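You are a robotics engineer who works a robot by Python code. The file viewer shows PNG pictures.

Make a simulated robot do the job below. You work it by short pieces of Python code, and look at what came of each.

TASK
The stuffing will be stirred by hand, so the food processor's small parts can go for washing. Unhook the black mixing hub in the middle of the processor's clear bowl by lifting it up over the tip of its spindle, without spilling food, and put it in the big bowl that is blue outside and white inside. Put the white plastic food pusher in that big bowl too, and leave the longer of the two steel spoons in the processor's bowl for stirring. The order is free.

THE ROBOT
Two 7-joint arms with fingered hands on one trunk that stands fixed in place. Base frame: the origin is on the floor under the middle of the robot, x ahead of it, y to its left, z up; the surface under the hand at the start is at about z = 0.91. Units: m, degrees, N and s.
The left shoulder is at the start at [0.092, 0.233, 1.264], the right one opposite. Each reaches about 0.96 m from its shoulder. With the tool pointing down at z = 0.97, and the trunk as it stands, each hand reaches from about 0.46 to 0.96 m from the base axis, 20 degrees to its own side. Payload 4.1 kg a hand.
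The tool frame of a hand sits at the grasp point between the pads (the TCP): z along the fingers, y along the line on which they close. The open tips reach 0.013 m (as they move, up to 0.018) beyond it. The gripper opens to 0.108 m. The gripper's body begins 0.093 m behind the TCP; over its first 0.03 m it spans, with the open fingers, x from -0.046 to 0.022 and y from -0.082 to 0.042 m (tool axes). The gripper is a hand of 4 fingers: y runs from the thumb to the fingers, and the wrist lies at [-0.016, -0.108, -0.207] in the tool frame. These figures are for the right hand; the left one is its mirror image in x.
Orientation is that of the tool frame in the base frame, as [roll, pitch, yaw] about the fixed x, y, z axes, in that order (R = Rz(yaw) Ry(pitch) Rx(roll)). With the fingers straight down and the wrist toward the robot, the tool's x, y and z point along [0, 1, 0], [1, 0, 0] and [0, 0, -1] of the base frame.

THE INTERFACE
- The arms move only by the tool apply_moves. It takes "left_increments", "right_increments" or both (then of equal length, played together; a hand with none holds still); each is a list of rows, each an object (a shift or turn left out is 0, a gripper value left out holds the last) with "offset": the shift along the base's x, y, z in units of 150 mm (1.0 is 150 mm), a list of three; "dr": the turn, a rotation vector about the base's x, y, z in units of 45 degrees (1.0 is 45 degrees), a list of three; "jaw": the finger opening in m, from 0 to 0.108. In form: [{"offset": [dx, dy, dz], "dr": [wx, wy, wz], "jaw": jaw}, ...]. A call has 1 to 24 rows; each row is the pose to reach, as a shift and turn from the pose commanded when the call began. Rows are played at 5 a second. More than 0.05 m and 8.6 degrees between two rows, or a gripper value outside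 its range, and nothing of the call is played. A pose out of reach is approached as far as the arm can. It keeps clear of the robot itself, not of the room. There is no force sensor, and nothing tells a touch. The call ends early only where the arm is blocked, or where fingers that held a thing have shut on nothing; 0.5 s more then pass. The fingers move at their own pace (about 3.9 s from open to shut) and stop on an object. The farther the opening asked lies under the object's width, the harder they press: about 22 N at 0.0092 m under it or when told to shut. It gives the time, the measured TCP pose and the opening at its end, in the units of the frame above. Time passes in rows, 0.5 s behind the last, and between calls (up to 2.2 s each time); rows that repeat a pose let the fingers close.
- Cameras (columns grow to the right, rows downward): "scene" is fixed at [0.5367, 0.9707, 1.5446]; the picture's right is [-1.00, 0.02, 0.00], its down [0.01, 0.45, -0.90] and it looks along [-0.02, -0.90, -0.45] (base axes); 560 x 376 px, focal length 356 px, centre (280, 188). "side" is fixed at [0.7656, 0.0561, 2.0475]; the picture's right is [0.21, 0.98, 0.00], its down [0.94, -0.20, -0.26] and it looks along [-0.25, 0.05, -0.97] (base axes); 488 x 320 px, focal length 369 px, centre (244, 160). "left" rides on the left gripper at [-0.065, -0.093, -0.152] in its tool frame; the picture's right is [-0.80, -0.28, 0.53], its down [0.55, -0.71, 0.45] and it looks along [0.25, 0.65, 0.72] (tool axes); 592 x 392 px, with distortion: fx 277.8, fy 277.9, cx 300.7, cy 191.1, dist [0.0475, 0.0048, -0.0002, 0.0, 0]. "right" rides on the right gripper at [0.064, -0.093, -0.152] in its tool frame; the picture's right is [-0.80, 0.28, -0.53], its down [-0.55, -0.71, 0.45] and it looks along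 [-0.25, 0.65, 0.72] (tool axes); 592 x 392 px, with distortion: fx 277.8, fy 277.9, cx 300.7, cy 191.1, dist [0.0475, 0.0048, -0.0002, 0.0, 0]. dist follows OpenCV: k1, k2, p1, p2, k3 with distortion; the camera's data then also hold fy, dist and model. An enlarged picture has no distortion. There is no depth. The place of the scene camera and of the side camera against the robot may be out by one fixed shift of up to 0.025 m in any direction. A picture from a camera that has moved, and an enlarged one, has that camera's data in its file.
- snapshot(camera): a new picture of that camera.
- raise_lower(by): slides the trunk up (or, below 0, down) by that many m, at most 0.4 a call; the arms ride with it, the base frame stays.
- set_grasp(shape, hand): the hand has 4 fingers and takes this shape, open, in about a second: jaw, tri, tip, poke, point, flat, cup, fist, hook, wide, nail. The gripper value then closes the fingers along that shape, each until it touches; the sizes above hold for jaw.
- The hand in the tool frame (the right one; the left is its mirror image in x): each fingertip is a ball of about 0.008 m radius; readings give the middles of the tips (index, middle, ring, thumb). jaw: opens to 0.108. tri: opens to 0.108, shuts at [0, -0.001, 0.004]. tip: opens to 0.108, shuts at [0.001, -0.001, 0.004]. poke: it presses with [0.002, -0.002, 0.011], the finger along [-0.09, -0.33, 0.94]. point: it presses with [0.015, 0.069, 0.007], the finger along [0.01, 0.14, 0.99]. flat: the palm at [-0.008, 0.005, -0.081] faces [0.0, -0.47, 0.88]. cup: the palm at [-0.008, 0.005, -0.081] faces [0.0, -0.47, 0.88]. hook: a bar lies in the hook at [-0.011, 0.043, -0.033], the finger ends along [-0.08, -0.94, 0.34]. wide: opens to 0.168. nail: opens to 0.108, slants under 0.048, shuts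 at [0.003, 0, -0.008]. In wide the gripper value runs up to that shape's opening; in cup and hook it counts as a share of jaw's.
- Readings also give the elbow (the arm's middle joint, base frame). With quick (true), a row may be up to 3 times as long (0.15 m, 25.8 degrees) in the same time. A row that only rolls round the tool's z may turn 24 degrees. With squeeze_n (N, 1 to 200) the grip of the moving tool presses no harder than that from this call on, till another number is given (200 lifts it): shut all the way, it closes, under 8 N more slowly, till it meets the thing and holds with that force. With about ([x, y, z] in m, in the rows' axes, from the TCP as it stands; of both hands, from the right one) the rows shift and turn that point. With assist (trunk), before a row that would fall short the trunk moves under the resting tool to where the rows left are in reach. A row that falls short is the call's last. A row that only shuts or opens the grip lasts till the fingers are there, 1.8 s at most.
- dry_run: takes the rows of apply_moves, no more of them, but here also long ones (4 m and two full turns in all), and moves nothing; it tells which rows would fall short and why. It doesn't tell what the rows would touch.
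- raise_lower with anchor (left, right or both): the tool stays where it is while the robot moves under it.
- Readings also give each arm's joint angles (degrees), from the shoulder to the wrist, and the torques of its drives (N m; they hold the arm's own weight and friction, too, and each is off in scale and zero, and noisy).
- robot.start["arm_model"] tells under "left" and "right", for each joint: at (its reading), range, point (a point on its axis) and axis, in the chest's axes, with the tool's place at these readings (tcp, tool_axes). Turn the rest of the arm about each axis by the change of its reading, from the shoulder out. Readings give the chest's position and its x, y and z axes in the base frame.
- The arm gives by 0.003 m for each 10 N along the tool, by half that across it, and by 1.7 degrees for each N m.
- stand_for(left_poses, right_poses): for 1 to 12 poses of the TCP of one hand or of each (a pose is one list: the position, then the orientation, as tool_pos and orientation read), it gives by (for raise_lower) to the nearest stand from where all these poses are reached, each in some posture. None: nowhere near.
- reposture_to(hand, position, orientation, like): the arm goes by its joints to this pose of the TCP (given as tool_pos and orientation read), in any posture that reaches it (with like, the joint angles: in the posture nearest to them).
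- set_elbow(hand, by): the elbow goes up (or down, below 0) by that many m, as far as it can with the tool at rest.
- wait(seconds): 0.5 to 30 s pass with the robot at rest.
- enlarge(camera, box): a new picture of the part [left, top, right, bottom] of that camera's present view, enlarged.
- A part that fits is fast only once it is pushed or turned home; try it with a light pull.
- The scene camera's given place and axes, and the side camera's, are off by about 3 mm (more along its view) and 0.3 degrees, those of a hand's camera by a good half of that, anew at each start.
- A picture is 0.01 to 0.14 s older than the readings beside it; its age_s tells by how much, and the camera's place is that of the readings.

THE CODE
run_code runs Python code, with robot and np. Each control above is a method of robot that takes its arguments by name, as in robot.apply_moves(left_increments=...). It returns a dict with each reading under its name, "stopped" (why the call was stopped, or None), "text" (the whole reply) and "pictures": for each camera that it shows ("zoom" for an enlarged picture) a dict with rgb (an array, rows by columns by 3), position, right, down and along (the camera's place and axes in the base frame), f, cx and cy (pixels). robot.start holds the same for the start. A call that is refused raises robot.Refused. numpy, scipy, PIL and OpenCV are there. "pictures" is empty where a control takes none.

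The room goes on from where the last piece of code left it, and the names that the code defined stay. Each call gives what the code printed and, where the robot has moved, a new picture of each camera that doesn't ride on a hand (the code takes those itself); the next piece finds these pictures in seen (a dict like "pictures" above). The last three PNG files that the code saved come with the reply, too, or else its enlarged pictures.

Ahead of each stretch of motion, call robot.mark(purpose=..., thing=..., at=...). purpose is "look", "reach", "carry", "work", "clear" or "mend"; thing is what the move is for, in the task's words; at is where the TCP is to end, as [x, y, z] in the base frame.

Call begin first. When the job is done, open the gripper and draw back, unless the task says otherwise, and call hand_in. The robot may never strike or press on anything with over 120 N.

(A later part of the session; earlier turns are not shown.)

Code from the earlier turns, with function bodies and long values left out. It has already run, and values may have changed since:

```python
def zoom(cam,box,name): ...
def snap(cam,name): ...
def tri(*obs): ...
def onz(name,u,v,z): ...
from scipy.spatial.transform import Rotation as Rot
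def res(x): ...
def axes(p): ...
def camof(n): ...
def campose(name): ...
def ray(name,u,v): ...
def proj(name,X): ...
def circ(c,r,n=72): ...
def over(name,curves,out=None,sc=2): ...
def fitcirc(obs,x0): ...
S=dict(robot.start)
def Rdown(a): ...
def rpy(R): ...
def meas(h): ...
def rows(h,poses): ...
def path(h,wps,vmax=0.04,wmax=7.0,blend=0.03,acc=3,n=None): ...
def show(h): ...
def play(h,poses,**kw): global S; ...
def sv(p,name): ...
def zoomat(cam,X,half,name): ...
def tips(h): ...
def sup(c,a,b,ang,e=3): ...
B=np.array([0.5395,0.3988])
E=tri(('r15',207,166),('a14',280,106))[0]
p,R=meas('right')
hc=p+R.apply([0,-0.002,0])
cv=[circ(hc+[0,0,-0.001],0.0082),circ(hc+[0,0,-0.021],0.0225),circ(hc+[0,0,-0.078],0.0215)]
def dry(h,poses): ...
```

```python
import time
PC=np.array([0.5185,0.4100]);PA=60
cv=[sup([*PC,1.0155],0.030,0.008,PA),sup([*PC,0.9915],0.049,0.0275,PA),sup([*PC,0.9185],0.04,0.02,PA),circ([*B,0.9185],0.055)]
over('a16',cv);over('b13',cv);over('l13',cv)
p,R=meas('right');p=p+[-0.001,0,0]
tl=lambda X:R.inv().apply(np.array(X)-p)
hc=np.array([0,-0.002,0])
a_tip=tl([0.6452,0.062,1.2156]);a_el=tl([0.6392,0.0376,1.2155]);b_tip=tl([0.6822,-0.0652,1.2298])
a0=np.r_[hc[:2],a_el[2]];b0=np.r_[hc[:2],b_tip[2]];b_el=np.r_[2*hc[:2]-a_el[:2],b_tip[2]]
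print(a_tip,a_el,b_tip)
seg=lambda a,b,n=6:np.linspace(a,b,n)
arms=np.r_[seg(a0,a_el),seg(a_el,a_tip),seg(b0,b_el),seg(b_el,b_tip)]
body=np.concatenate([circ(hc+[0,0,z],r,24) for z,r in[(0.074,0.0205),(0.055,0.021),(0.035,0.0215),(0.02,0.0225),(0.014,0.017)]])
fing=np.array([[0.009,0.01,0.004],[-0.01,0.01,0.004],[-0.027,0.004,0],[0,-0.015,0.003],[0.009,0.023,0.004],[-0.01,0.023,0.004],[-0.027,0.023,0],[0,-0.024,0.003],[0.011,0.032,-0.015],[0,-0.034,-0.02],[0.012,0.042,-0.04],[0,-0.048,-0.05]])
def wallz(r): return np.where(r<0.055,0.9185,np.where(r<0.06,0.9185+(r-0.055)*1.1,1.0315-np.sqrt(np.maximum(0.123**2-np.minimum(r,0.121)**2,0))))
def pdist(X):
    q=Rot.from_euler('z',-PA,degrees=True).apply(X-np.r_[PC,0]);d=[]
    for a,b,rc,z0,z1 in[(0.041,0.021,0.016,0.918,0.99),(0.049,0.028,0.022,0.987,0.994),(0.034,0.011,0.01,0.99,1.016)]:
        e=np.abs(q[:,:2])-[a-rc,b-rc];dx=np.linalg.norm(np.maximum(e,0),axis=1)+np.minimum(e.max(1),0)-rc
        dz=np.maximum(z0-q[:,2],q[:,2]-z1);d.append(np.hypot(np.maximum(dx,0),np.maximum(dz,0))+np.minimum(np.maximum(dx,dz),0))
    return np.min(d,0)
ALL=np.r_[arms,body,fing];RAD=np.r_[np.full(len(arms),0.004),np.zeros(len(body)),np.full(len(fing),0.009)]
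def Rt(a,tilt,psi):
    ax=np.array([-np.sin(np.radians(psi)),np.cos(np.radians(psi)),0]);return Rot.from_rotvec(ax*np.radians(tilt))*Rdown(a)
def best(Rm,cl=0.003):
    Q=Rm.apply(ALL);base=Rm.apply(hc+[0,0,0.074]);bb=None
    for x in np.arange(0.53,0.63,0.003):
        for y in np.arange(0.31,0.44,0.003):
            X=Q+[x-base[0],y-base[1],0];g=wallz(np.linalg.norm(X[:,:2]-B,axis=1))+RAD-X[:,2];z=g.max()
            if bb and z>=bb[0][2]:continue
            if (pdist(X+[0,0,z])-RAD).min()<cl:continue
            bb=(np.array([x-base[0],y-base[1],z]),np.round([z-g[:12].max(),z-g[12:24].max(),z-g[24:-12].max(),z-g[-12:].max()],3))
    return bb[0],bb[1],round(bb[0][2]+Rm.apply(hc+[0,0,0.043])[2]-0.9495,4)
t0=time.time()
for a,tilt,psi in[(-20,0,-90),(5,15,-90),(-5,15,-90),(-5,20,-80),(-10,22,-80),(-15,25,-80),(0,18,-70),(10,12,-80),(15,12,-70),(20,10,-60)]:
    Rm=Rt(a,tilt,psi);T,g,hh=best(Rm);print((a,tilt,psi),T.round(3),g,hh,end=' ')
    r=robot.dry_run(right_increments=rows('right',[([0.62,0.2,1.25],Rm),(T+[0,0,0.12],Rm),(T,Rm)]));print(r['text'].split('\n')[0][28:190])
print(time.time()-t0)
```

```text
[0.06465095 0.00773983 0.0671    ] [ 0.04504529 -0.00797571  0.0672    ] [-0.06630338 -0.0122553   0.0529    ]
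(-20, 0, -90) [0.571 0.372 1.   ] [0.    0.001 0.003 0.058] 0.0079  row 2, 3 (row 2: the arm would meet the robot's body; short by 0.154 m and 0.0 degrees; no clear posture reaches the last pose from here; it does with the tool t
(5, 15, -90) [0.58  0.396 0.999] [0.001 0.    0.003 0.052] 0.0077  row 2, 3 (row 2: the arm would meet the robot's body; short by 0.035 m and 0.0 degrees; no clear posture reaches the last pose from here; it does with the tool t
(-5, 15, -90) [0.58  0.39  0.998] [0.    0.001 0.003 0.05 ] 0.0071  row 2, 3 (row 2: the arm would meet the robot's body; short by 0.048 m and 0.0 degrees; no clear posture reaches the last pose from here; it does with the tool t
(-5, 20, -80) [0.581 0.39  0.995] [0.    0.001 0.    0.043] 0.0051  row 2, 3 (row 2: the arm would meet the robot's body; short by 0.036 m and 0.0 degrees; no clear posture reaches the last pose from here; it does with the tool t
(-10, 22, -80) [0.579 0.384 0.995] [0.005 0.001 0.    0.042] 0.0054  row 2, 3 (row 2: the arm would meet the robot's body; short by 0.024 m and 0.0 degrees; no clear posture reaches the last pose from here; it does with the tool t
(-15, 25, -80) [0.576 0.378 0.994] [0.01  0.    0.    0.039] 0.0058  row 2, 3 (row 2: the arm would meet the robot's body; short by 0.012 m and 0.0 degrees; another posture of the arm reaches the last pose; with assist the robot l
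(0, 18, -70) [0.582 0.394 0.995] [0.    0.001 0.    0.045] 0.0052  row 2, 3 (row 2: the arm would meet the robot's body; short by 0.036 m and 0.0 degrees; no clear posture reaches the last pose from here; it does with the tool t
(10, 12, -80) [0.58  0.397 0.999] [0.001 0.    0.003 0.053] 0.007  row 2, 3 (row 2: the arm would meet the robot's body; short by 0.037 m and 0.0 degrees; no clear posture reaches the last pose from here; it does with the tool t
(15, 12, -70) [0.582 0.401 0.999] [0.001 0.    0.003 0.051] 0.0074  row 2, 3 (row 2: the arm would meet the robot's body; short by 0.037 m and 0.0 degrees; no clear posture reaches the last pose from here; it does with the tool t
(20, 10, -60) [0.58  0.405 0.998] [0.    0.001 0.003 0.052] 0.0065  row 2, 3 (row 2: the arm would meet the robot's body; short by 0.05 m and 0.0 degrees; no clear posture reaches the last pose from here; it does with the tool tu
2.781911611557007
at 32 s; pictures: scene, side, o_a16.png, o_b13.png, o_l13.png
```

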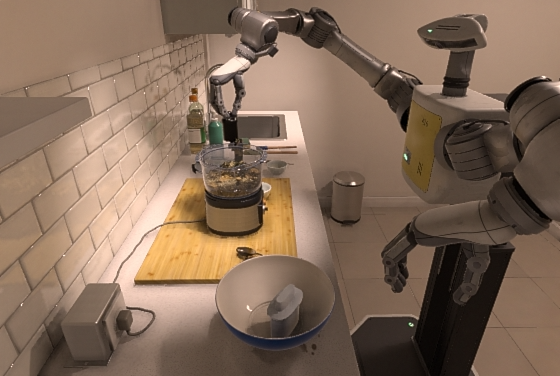

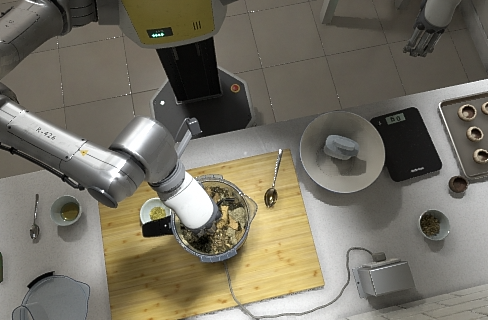

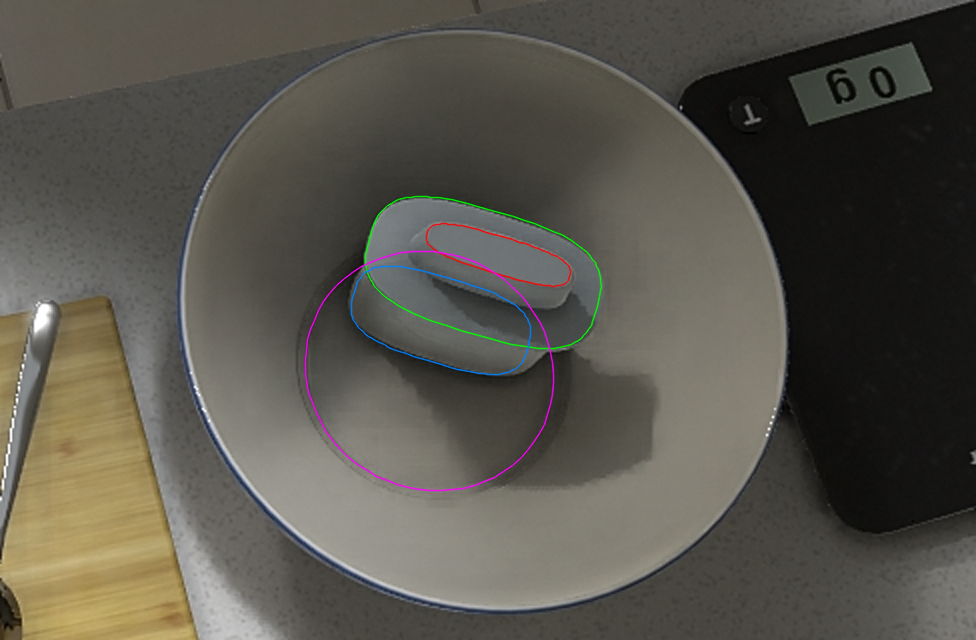

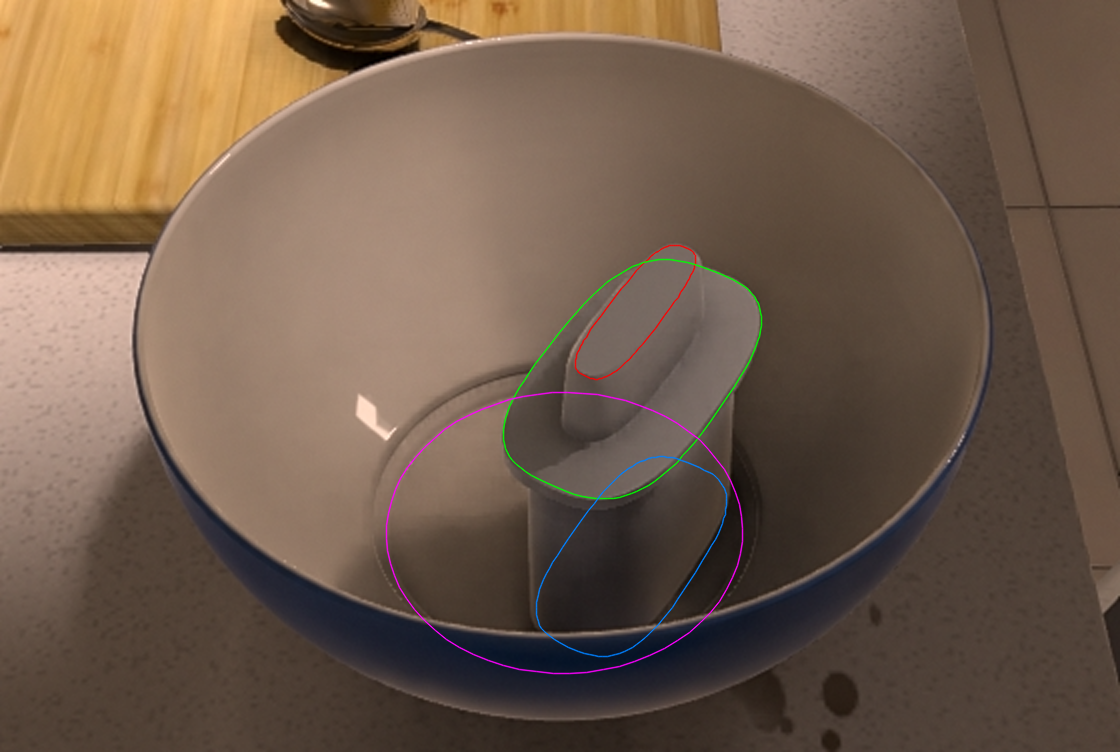

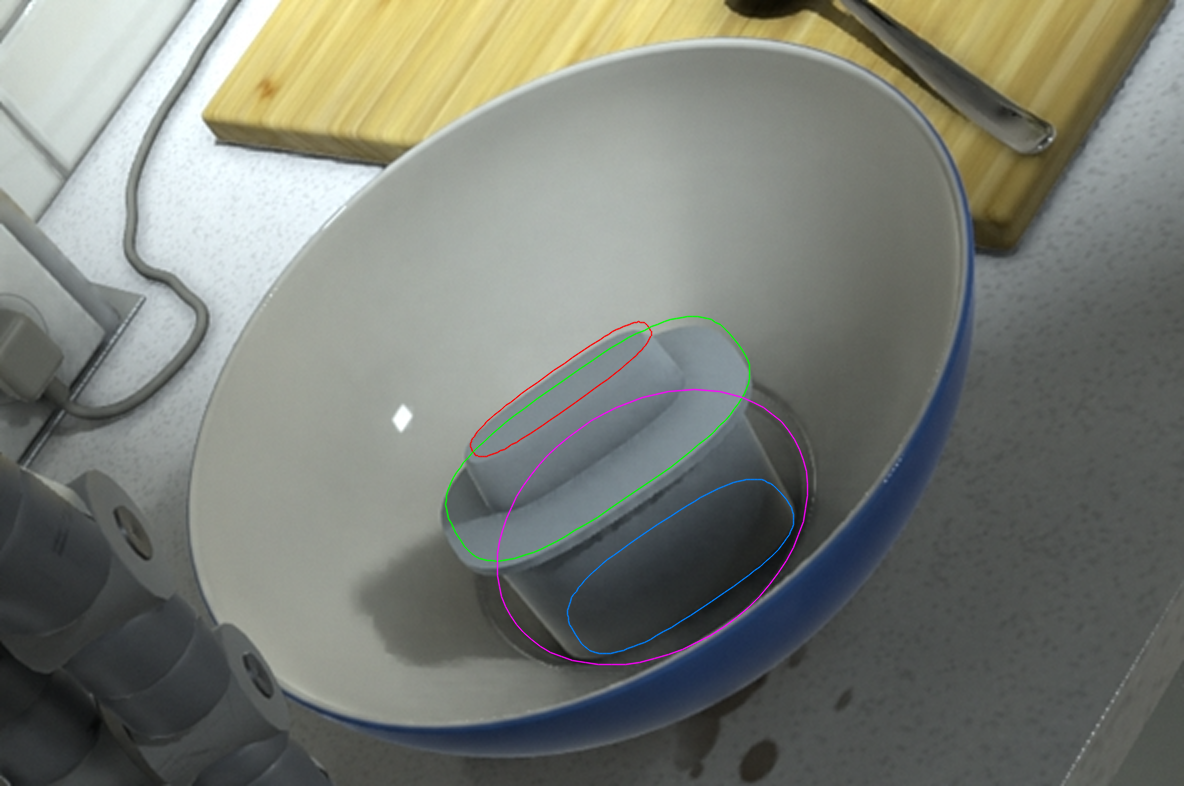

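```python
for a in(-20,-10,0,10):
  for tilt in (28,33,40):
    for psi in (-55,-70,-85):
        Rm=Rt(a,tilt,psi);T,g,hh=best(Rm);print((a,tilt,psi),T.round(3),g,hh,end=' ')
        r=robot.dry_run(right_increments=rows('right',[([0.62,0.2,1.25],Rm),(T+[0,0,0.11],Rm),(T,Rm)]));t=r['text'].split('\n')[0];print('OK' if 'every' in t else t[28:115])
```

```text
(-20, 28, -55) [0.585 0.368 0.993] [0.008 0.001 0.    0.028] 0.006  row 2, 3 (row 2: the arm would meet the robot's body; short by 0.044 m and 0.0 degrees
(-20, 28, -70) [0.58  0.373 0.993] [0.01  0.002 0.    0.033] 0.006  row 2, 3 (row 2: the arm would meet the robot's body; short by 0.023 m and 0.0 degrees
(-20, 28, -85) [0.574 0.374 0.995] [0.014 0.    0.002 0.039] 0.0079 OK
(-20, 33, -55) [0.588 0.367 0.991] [0.01  0.001 0.    0.017] 0.0062  row 2, 3 (row 2: the arm would meet the robot's body; short by 0.022 m and 0.0 degrees
(-20, 33, -70) [0.585 0.368 0.991] [0.013 0.    0.    0.024] 0.0062 OK
(-20, 33, -85) [0.574 0.365 0.997] [0.018 0.    0.006 0.034] 0.0117 OK
(-20, 40, -55) [0.592 0.367 0.995] [0.019 0.011 0.008 0.   ] 0.0136 OK
(-20, 40, -70) [0.584 0.361 0.991] [0.017 0.    0.003 0.017] 0.009 OK
(-20, 40, -85) [0.572 0.358 0.998] [0.025 0.    0.011 0.03 ] 0.0164 OK
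(-10, 28, -55) [0.591 0.38  0.993] [0.005 0.002 0.    0.028] 0.0059  row 2, 3 (row 2: the arm would meet the robot's body; short by 0.036 m and 0.0 degrees
(-10, 28, -70) [0.586 0.382 0.993] [0.007 0.    0.    0.033] 0.0063  row 2 (row 2: the arm would meet the robot's body; short by 0.012 m and 0.0 degrees; a
(-10, 28, -85) [0.577 0.377 0.998] [0.016 0.    0.005 0.041] 0.0106 OK
(-10, 33, -55) [0.594 0.379 0.991] [0.008 0.003 0.    0.022] 0.0061  row 2, 3 (row 2: the arm would meet the robot's body; short by 0.024 m and 0.0 degrees
(-10, 33, -70) [0.585 0.374 0.995] [0.016 0.    0.004 0.029] 0.0098 OK
(-10, 33, -85) [0.577 0.372 1.   ] [0.021 0.    0.009 0.038] 0.0147 OK
(-10, 40, -55) [0.595 0.37  0.99 ] [0.017 0.    0.003 0.   ] 0.0086 OK
(-10, 40, -70) [0.587 0.367 0.996] [0.023 0.    0.008 0.024] 0.0142 OK
(-10, 40, -85) [0.575 0.361 1.002] [0.029 0.    0.014 0.034] 0.02 OK
(0, 28, -55) [0.594 0.39  0.993] [0.005 0.    0.    0.028] 0.006  row 2, 3 (row 2: the arm would meet the robot's body; short by 0.025 m and 0.0 degrees
(0, 28, -70) [0.589 0.388 0.996] [0.011 0.    0.003 0.035] 0.0093 OK
(0, 28, -85) [0.58  0.386 1.   ] [0.018 0.    0.006 0.045] 0.0123 OK
(0, 33, -55) [0.6   0.388 0.993] [0.008 0.    0.001 0.02 ] 0.0077  row 2, 3 (row 2: the arm would meet the robot's body; short by 0.024 m and 0.0 degrees
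(0, 33, -70) [0.588 0.38  0.999] [0.02  0.    0.007 0.033] 0.0133 OK
(0, 33, -85) [0.581 0.378 1.002] [0.023 0.    0.011 0.042] 0.0168 OK
(0, 40, -55) [0.601 0.379 0.993] [0.02  0.    0.006 0.004] 0.0117 OK
(0, 40, -70) [0.59 0.37 1.  ] [0.027 0.    0.012 0.027] 0.0184 OK
(0, 40, -85) [0.578 0.368 1.005] [0.031 0.    0.017 0.039] 0.0225 OK
(10, 28, -55) [0.597 0.402 0.997] [0.004 0.002 0.    0.03 ] 0.0099  row 2, 3 (row 2: the arm would meet the robot's body; short by 0.035 m and 0.0 degrees
(10, 28, -70) [0.589 0.398 0.999] [0.012 0.    0.003 0.039] 0.0116 OK
(10, 28, -85) [0.58  0.396 1.001] [0.018 0.    0.007 0.049] 0.0132 OK
(10, 33, -55) [0.6   0.397 0.997] [0.013 0.    0.002 0.025] 0.0117 OK
(10, 33, -70) [0.591 0.39  1.001] [0.023 0.    0.009 0.036] 0.0159 OK
(10, 33, -85) [0.58  0.387 1.003] [0.024 0.    0.012 0.047] 0.0178 OK
(10, 40, -55) [0.601 0.386 0.998] [0.025 0.    0.011 0.02 ] 0.0164 OK
(10, 40, -70) [0.593 0.38  1.004] [0.03  0.    0.015 0.031] 0.0214 OK
(10, 40, -85) [0.581 0.377 1.006] [0.032 0.    0.018 0.044] 0.0236 OK
at 32 s; pictures: scene, side
```

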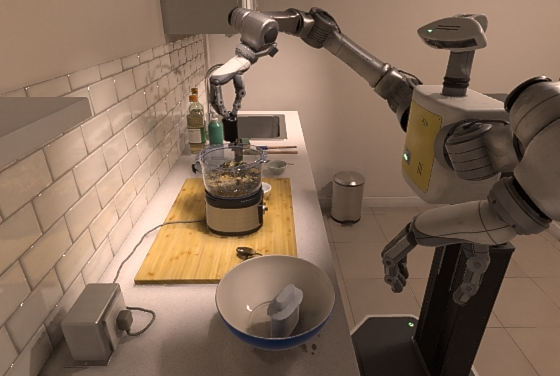

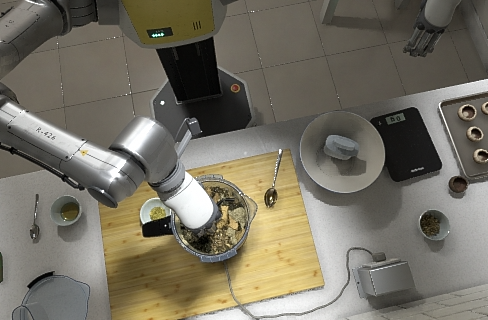

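```python
RP=Rt(-10,31,-73);TP,g,hh=best(RP,0.004);print(TP,g,hh,'wrist',TP+RP.apply([-0.016,-0.108,-0.207]),'cam',TP+RP.apply([0.064,-0.093,-0.152]))
# clearance from the pusher on the way down
for off in ([0,0,0.03],[0,0,0.06],[0,0,0.08],[0.004,-0.005,0.03],[0.008,-0.01,0.06],[0.010,-0.014,0.08],[0.012,-0.02,0.11]):
    X=RP.apply(ALL)+TP+off;r=np.linalg.norm(X[:,:2]-B,axis=1)
    print(off,(pdist(X)-RAD).min().round(4),(X[:,2]-RAD-wallz(r)).min().round(3),r[:-12].max().round(3))
Rmid=Rt(-2,26,-73)
w1=[([0.668,0.008,1.276],Rmid,0.0)]
w2=[([0.635,0.19,1.262],RP,0.0),(TP+[0.014,-0.025,0.13],RP,0.0),(TP+[0.004,-0.005,0.03],RP,0.0)]
pp=path('right',w1+w2,vmax=0.035,blend=0.04);print(len(pp))
dry('right',pp[::2]+[(TP,RP,0.0)])
```

```text
[0.58507481 0.37532926 0.99540536] [0.016 0.    0.003 0.031] 0.0095 wrist [0.50856    0.27162198 1.19074937] cam [0.53163424 0.36608506 1.17681002]
[0, 0, 0.03] 0.0053 0.03 0.086
[0, 0, 0.06] 0.0018 0.06 0.086
[0, 0, 0.08] 0.0157 0.08 0.086
[0.004, -0.005, 0.03] 0.0111 0.024 0.085
[0.008, -0.01, 0.06] 0.0115 0.051 0.085
[0.01, -0.014, 0.08] 0.0264 0.068 0.084
[0.012, -0.02, 0.11] 0.0479 0.093 0.083
23
every row is in reach
at 32 s; pictures: scene, side
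```

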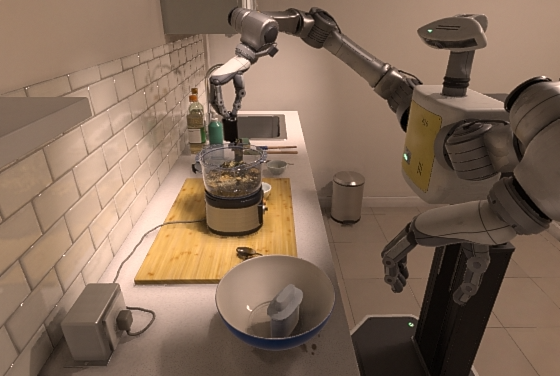

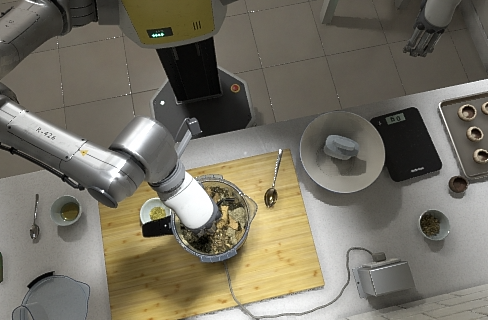

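```python
robot.mark(purpose='carry',thing='black mixing hub',at=TP.round(4).tolist())
pp=path('right',w1,vmax=0.035,acc=1);print(len(pp));play('right',pp)
zoomat('right',[0.66,0.04,1.21],120,'r17')
zoom('scene',[200,105,270,155],'b20')
zoom('side',[165,180,265,250],'a17')
```

```text
7
t 33.7 stopped None right [0.6677, 0.0077, 1.2768] [-171.0, -24.4, 86.3] w 0.0054
 tips [[0.0091, 0.0094, 0.0048], [-0.0103, 0.009, 0.0053], [-0.0269, 0.0042, -0.0004], [-0.0003, -0.0154, 0.0026]]
 q [116.9, 51.4, -97.1, 80.3, -67.9, 53.7, -118.7] tau [24.83, 6.32, 8.0, -6.38, 0.99, -0.72, 0.0] elbow [0.3873, -0.3673, 1.4746]
at 34 s; pictures: scene, side, r17.png, b20.png, a17.png
```

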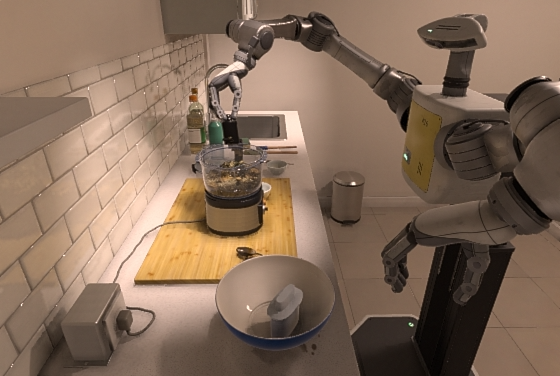

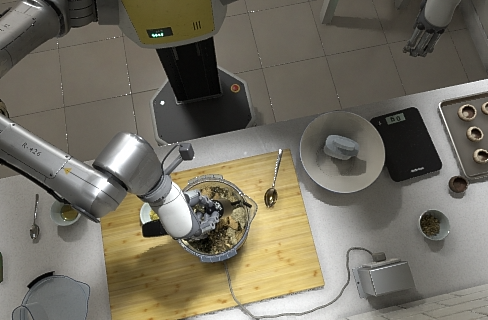

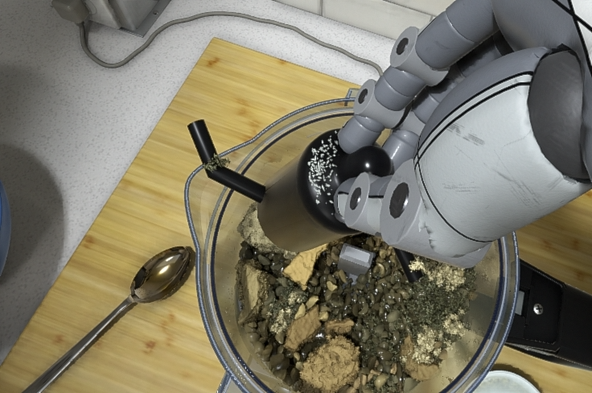

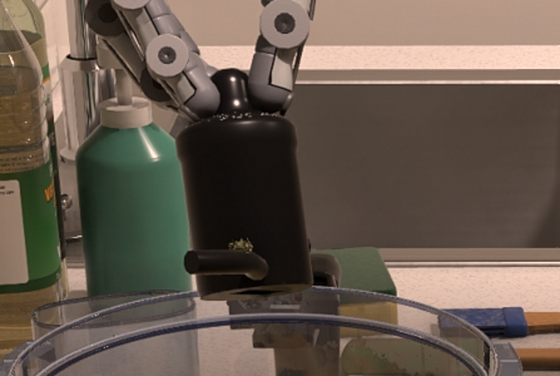

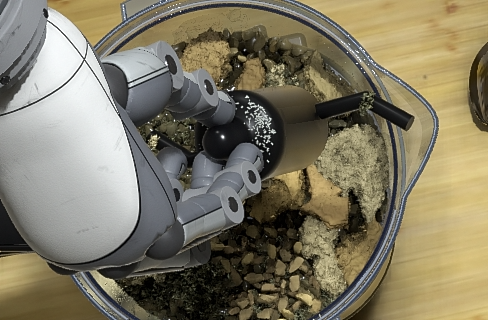

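```python
zoomat('right',[0.57,0.195,0.94],75,'r18')
robot.mark(purpose='carry',thing='black mixing hub',at=TP.round(4).tolist())
pp=path('right',w2,vmax=0.033,blend=0.045);print(len(pp));play('right',pp)
zoomat('right',[0.56,0.40,0.97],125,'r19')
zoom('scene',[200,235,350,350],'b21')
zoom('side',[278,107,408,197],'a18')
```

```text
19
t 39.9 stopped None right [0.588, 0.37, 1.0258] [-164.9, -27.2, 76.4] w 0.0058
 tips [[0.0087, 0.0093, 0.0039], [-0.0102, 0.0086, 0.004], [-0.0269, 0.0042, -0.0004], [-0.0004, -0.0164, 0.0033]]
 q [106.8, -3.5, -94.6, 49.6, -90.3, 49.2, -79.5] tau [25.01, 12.66, 5.81, -5.26, 0.72, -0.55, 0.03] elbow [0.4234, -0.0434, 1.3162]
at 40 s; pictures: scene, side, r19.png, b21.png, a18.png
```

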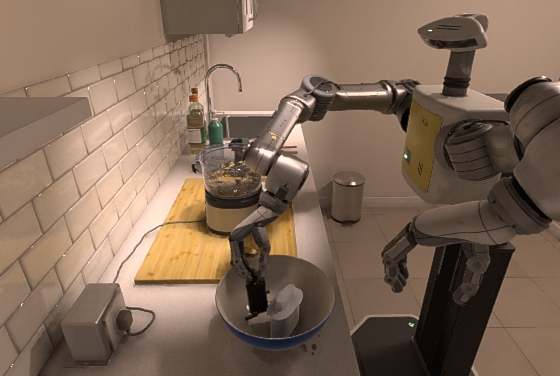

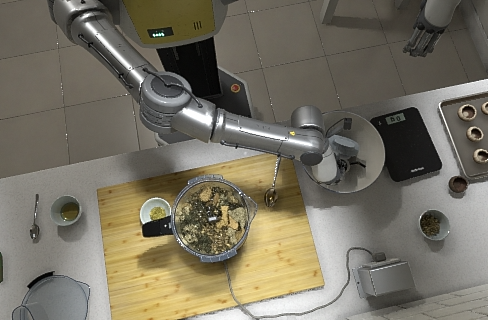

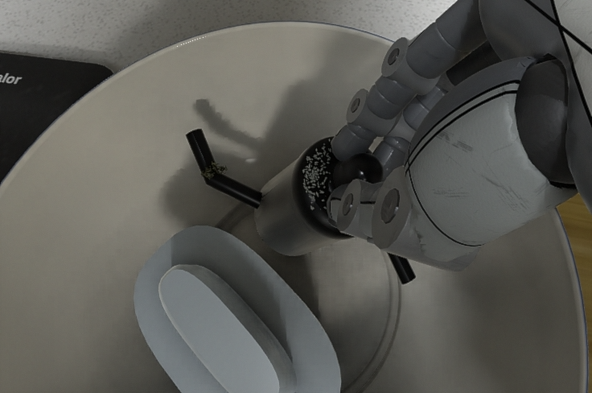

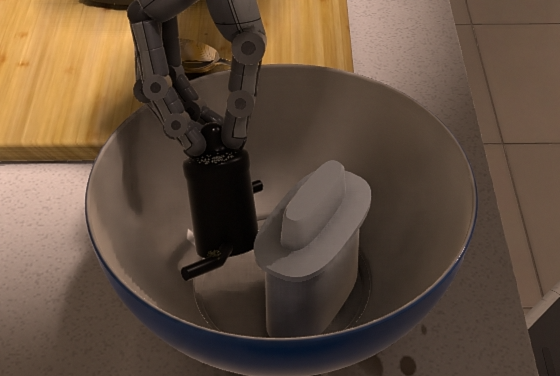

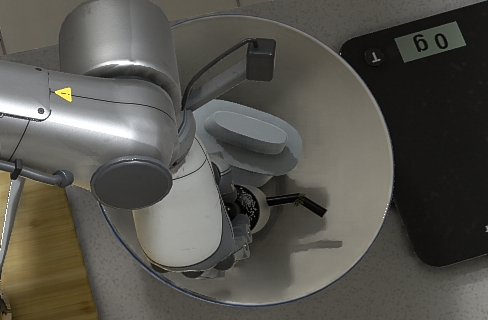

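```python
p,R=meas('right')
cv=[p+R.apply(arms[:12]),p+R.apply(arms[12:]),p+R.apply(body[:24])]+[circ([*B,float(wallz(np.array(r)))-0.002],r+0.003) for r in(0.07,0.085,0.1,0.11)]
over('b21',cv);over('r19',cv[:3]+[circ([*B,0.9185],0.055),circ([*B,0.9247],0.06)])
over('l13',cv[3:])
for a,tilt,psi in[(-10,27,-72),(-10,25,-75),(-8,24,-78),(-5,25,-72),(-10,29,-70),(-12,27,-75)]:
    Rm=Rt(a,tilt,psi);T,g,hh=best(Rm,0.004);print((a,tilt,psi),T.round(4),g,hh,end=' ');dry('right',[(T,Rm)])
```

```text
(-10, 27, -72) [0.5873 0.3828 0.9936] [0.005 0.    0.    0.033] 0.0062 every row is in reach
(-10, 25, -75) [0.582  0.3815 0.9939] [0.008 0.    0.    0.037] 0.0058 every row is in reach
(-8, 24, -78) [0.5832 0.3853 0.9945] [0.005 0.    0.    0.039] 0.006 right hand would fall short: row 1 (row 1: the arm would meet the robot's body; short by 0.012 m and 3.0 degrees; another posture of the arm reaches the last pose; with assist the robot looks for a place from which the rows are in reach)
(-5, 25, -72) [0.5866 0.3882 0.9942] [0.003 0.    0.    0.036] 0.0061 right hand would fall short: row 1 (row 1: the arm would meet the robot's body; short by 0.012 m and 3.0 degrees; another posture of the arm reaches the last pose; with assist the robot looks for a place from which the rows are in reach)
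(-10, 29, -70) [0.5892 0.3811 0.9936] [0.007 0.    0.001 0.03 ] 0.007 every row is in reach
(-12, 27, -75) [0.5826 0.3792 0.9939] [0.01  0.    0.001 0.035] 0.0065 every row is in reach
at 40 s; pictures: scene, side, o_b21.png, o_r19.png, o_l13.png
```

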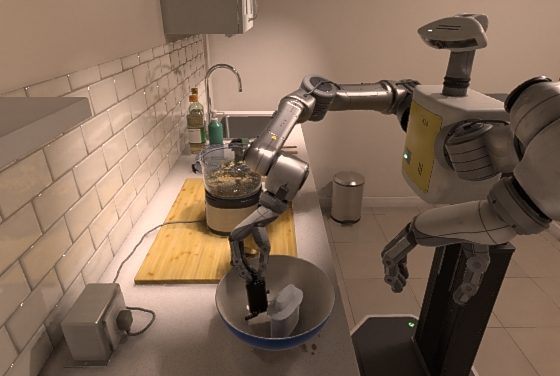

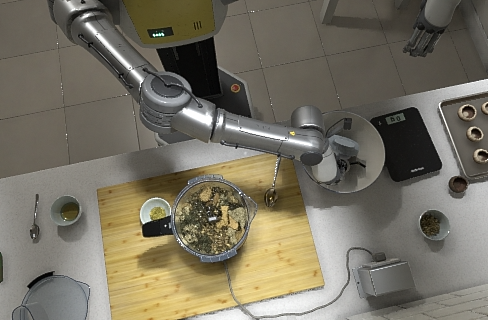

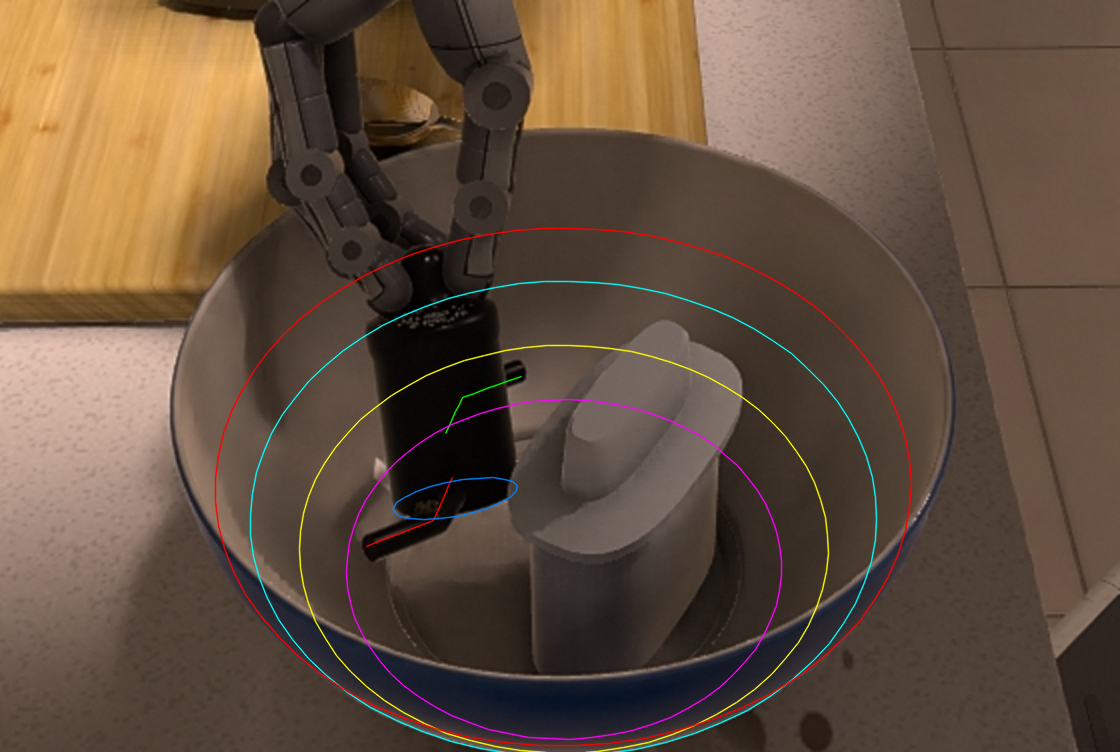

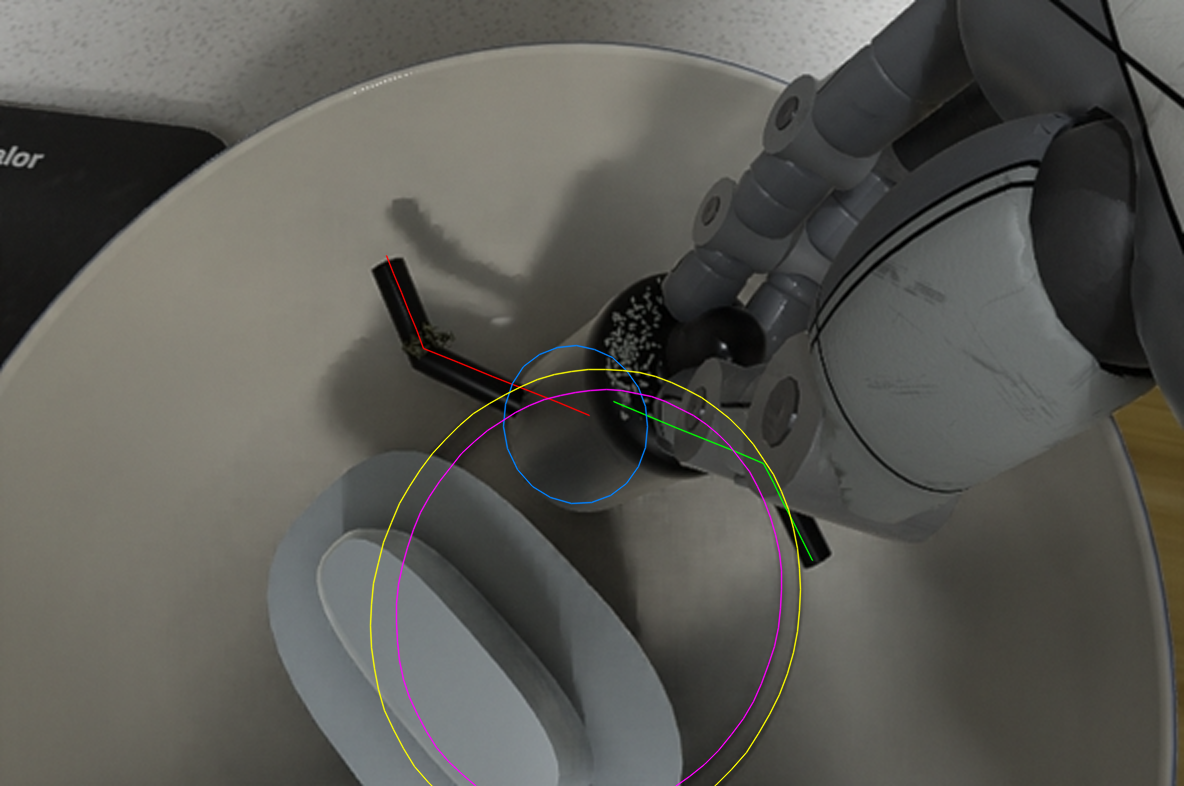

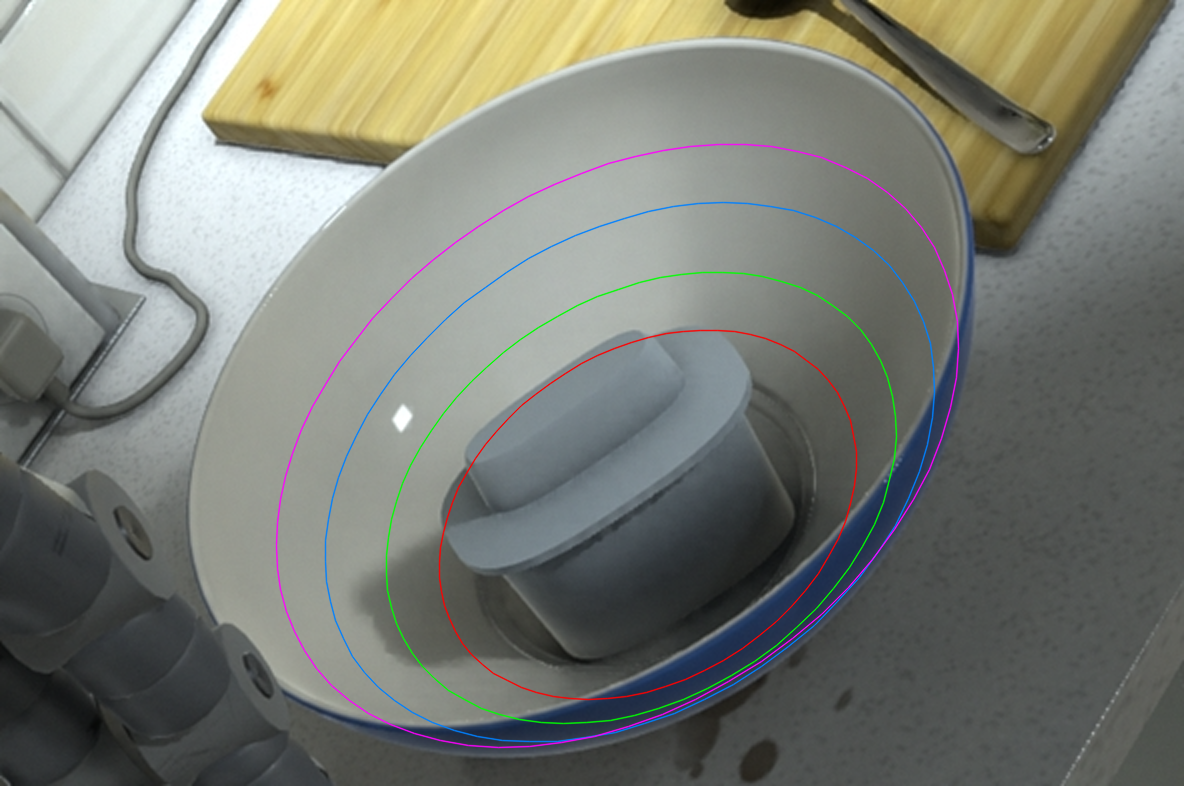

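```python
RP2=Rt(-10,27,-72);TP2=np.array([0.588,0.383,0.9938])
robot.mark(purpose='carry',thing='black mixing hub',at=TP2.tolist())
r=play('right',path('right',[(TP2,RP2,0.0)],vmax=0.011,acc=(1,2)))
zoom('scene',[200,235,350,350],'b22')
if not r['stopped']:
    robot.mark(purpose='clear',thing='black mixing hub',at=TP2.tolist())
    play('right',[(TP2,RP2,0.028)])
zoomat('right',[0.56,0.40,0.96],135,'r20')
zoom('scene',[200,235,350,350],'b23')
```

```text
t 42.3 stopped None right [0.586, 0.3812, 0.9941] [-166.4, -23.8, 77.1] w 0.0062
 tips [[0.0084, 0.0077, 0.0046], [-0.0091, 0.0088, 0.0043], [-0.0269, 0.0042, -0.0004], [-0.0004, -0.0164, 0.0033]]
 q [93.5, -9.7, -70.4, 43.2, -118.0, 63.6, -86.5] tau [23.47, 9.24, 5.5, -0.68, 0.47, -0.4, 0.01] elbow [0.418, -0.0328, 1.2347]
t 44.0 stopped None right [0.585, 0.3836, 0.9937] [-166.5, -23.8, 77.1] w 0.0294
 tips [[0.0093, 0.0223, 0.0046], [-0.0091, 0.0228, 0.0036], [-0.0277, 0.0209, -0.0005], [-0.0006, -0.0228, 0.0031]]
 q [93.6, -9.9, -70.5, 43.0, -118.0, 63.5, -86.4] tau [24.34, 10.49, 5.06, -1.69, -0.1, -0.19, 0.04] elbow [0.4171, -0.0313, 1.2319]
at 44 s; pictures: scene, side, b22.png, r20.png, b23.png
```

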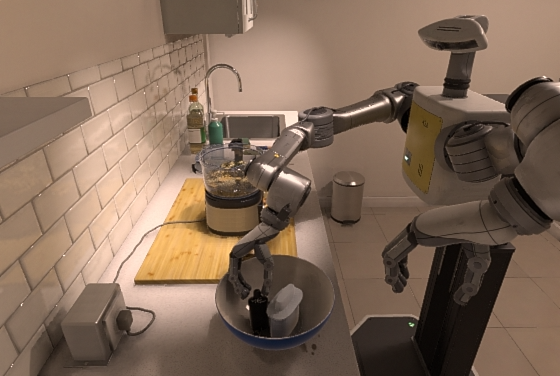

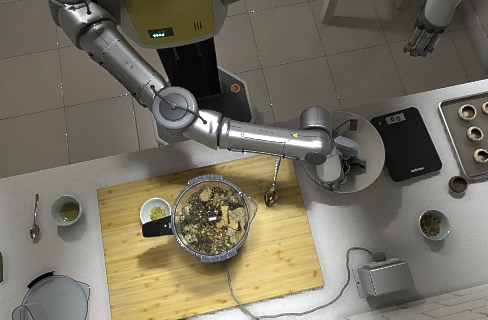

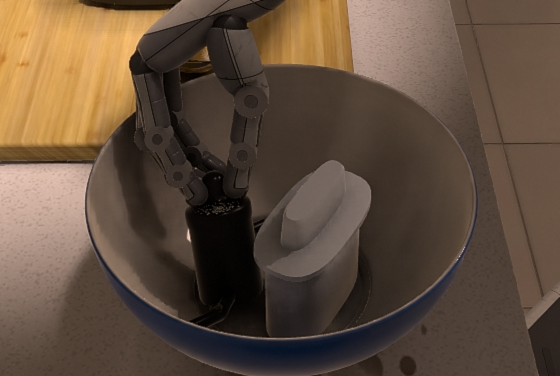

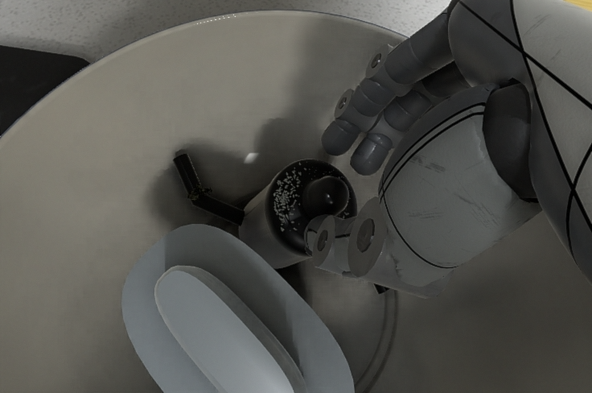

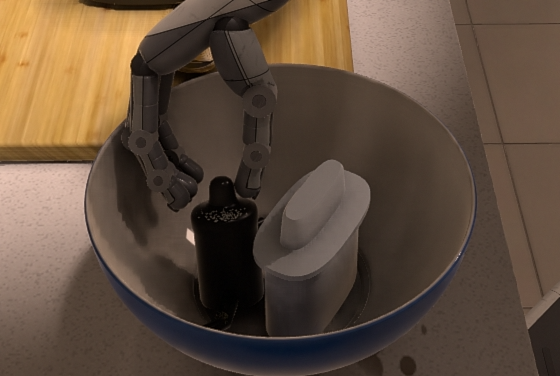

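```python
over('r13',[]);over('r18',[])
zoom('left',[368,42,444,93],'l14');over('l14',[])
```

```text
at 44 s; pictures: o_r18.png, l14.png, o_l14.png
```

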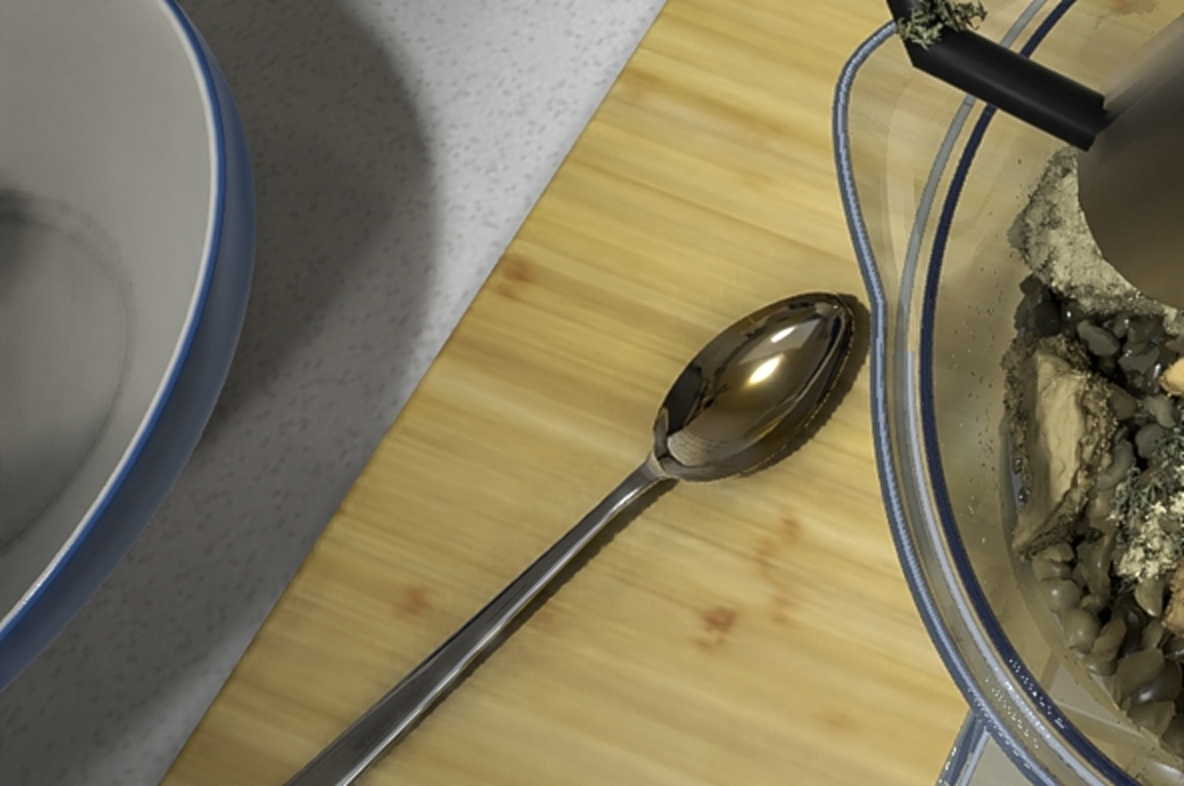

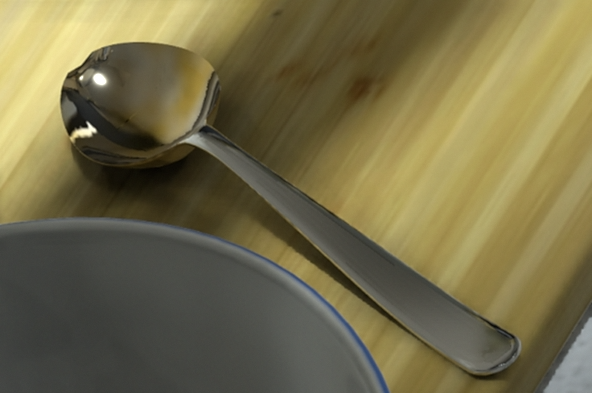

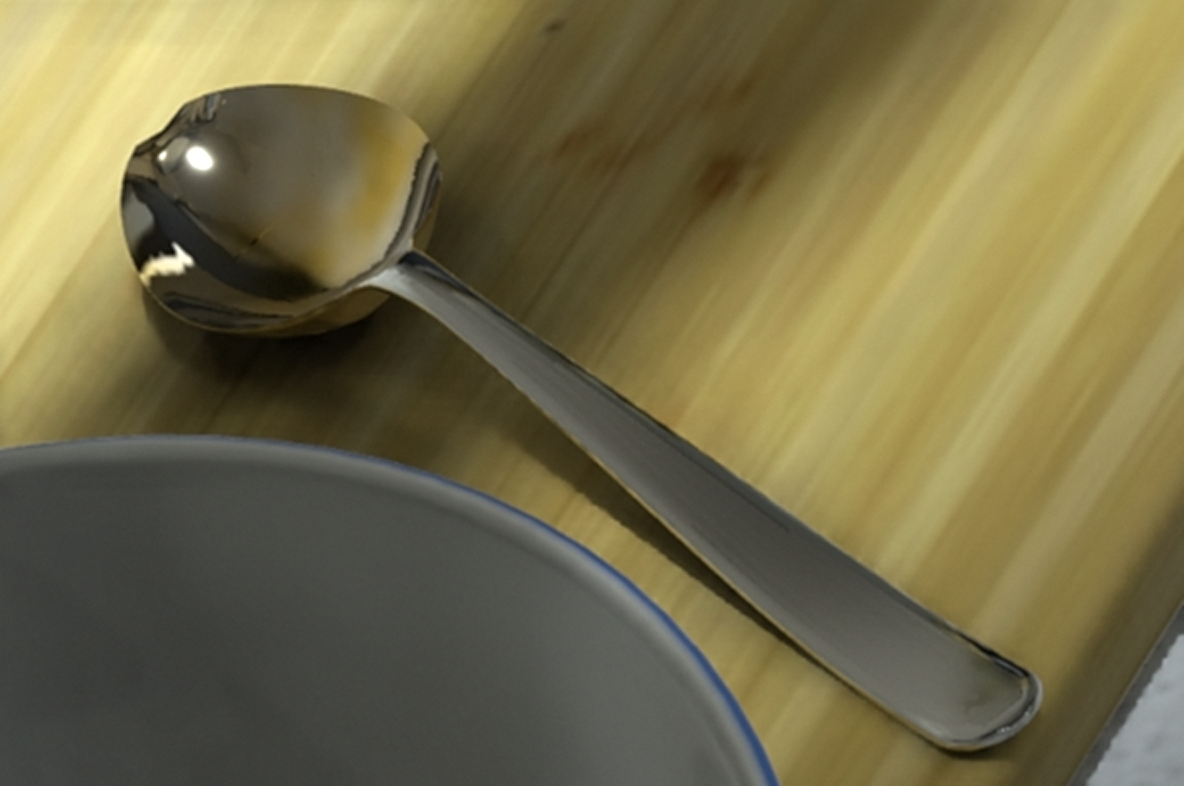

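```python
zoom('side',[160,170,265,268],'a19')
zoom('scene',[190,135,280,205],'b24')
over('r15',[])
```

```text
at 44 s; pictures: a19.png, b24.png, o_r15.png
```

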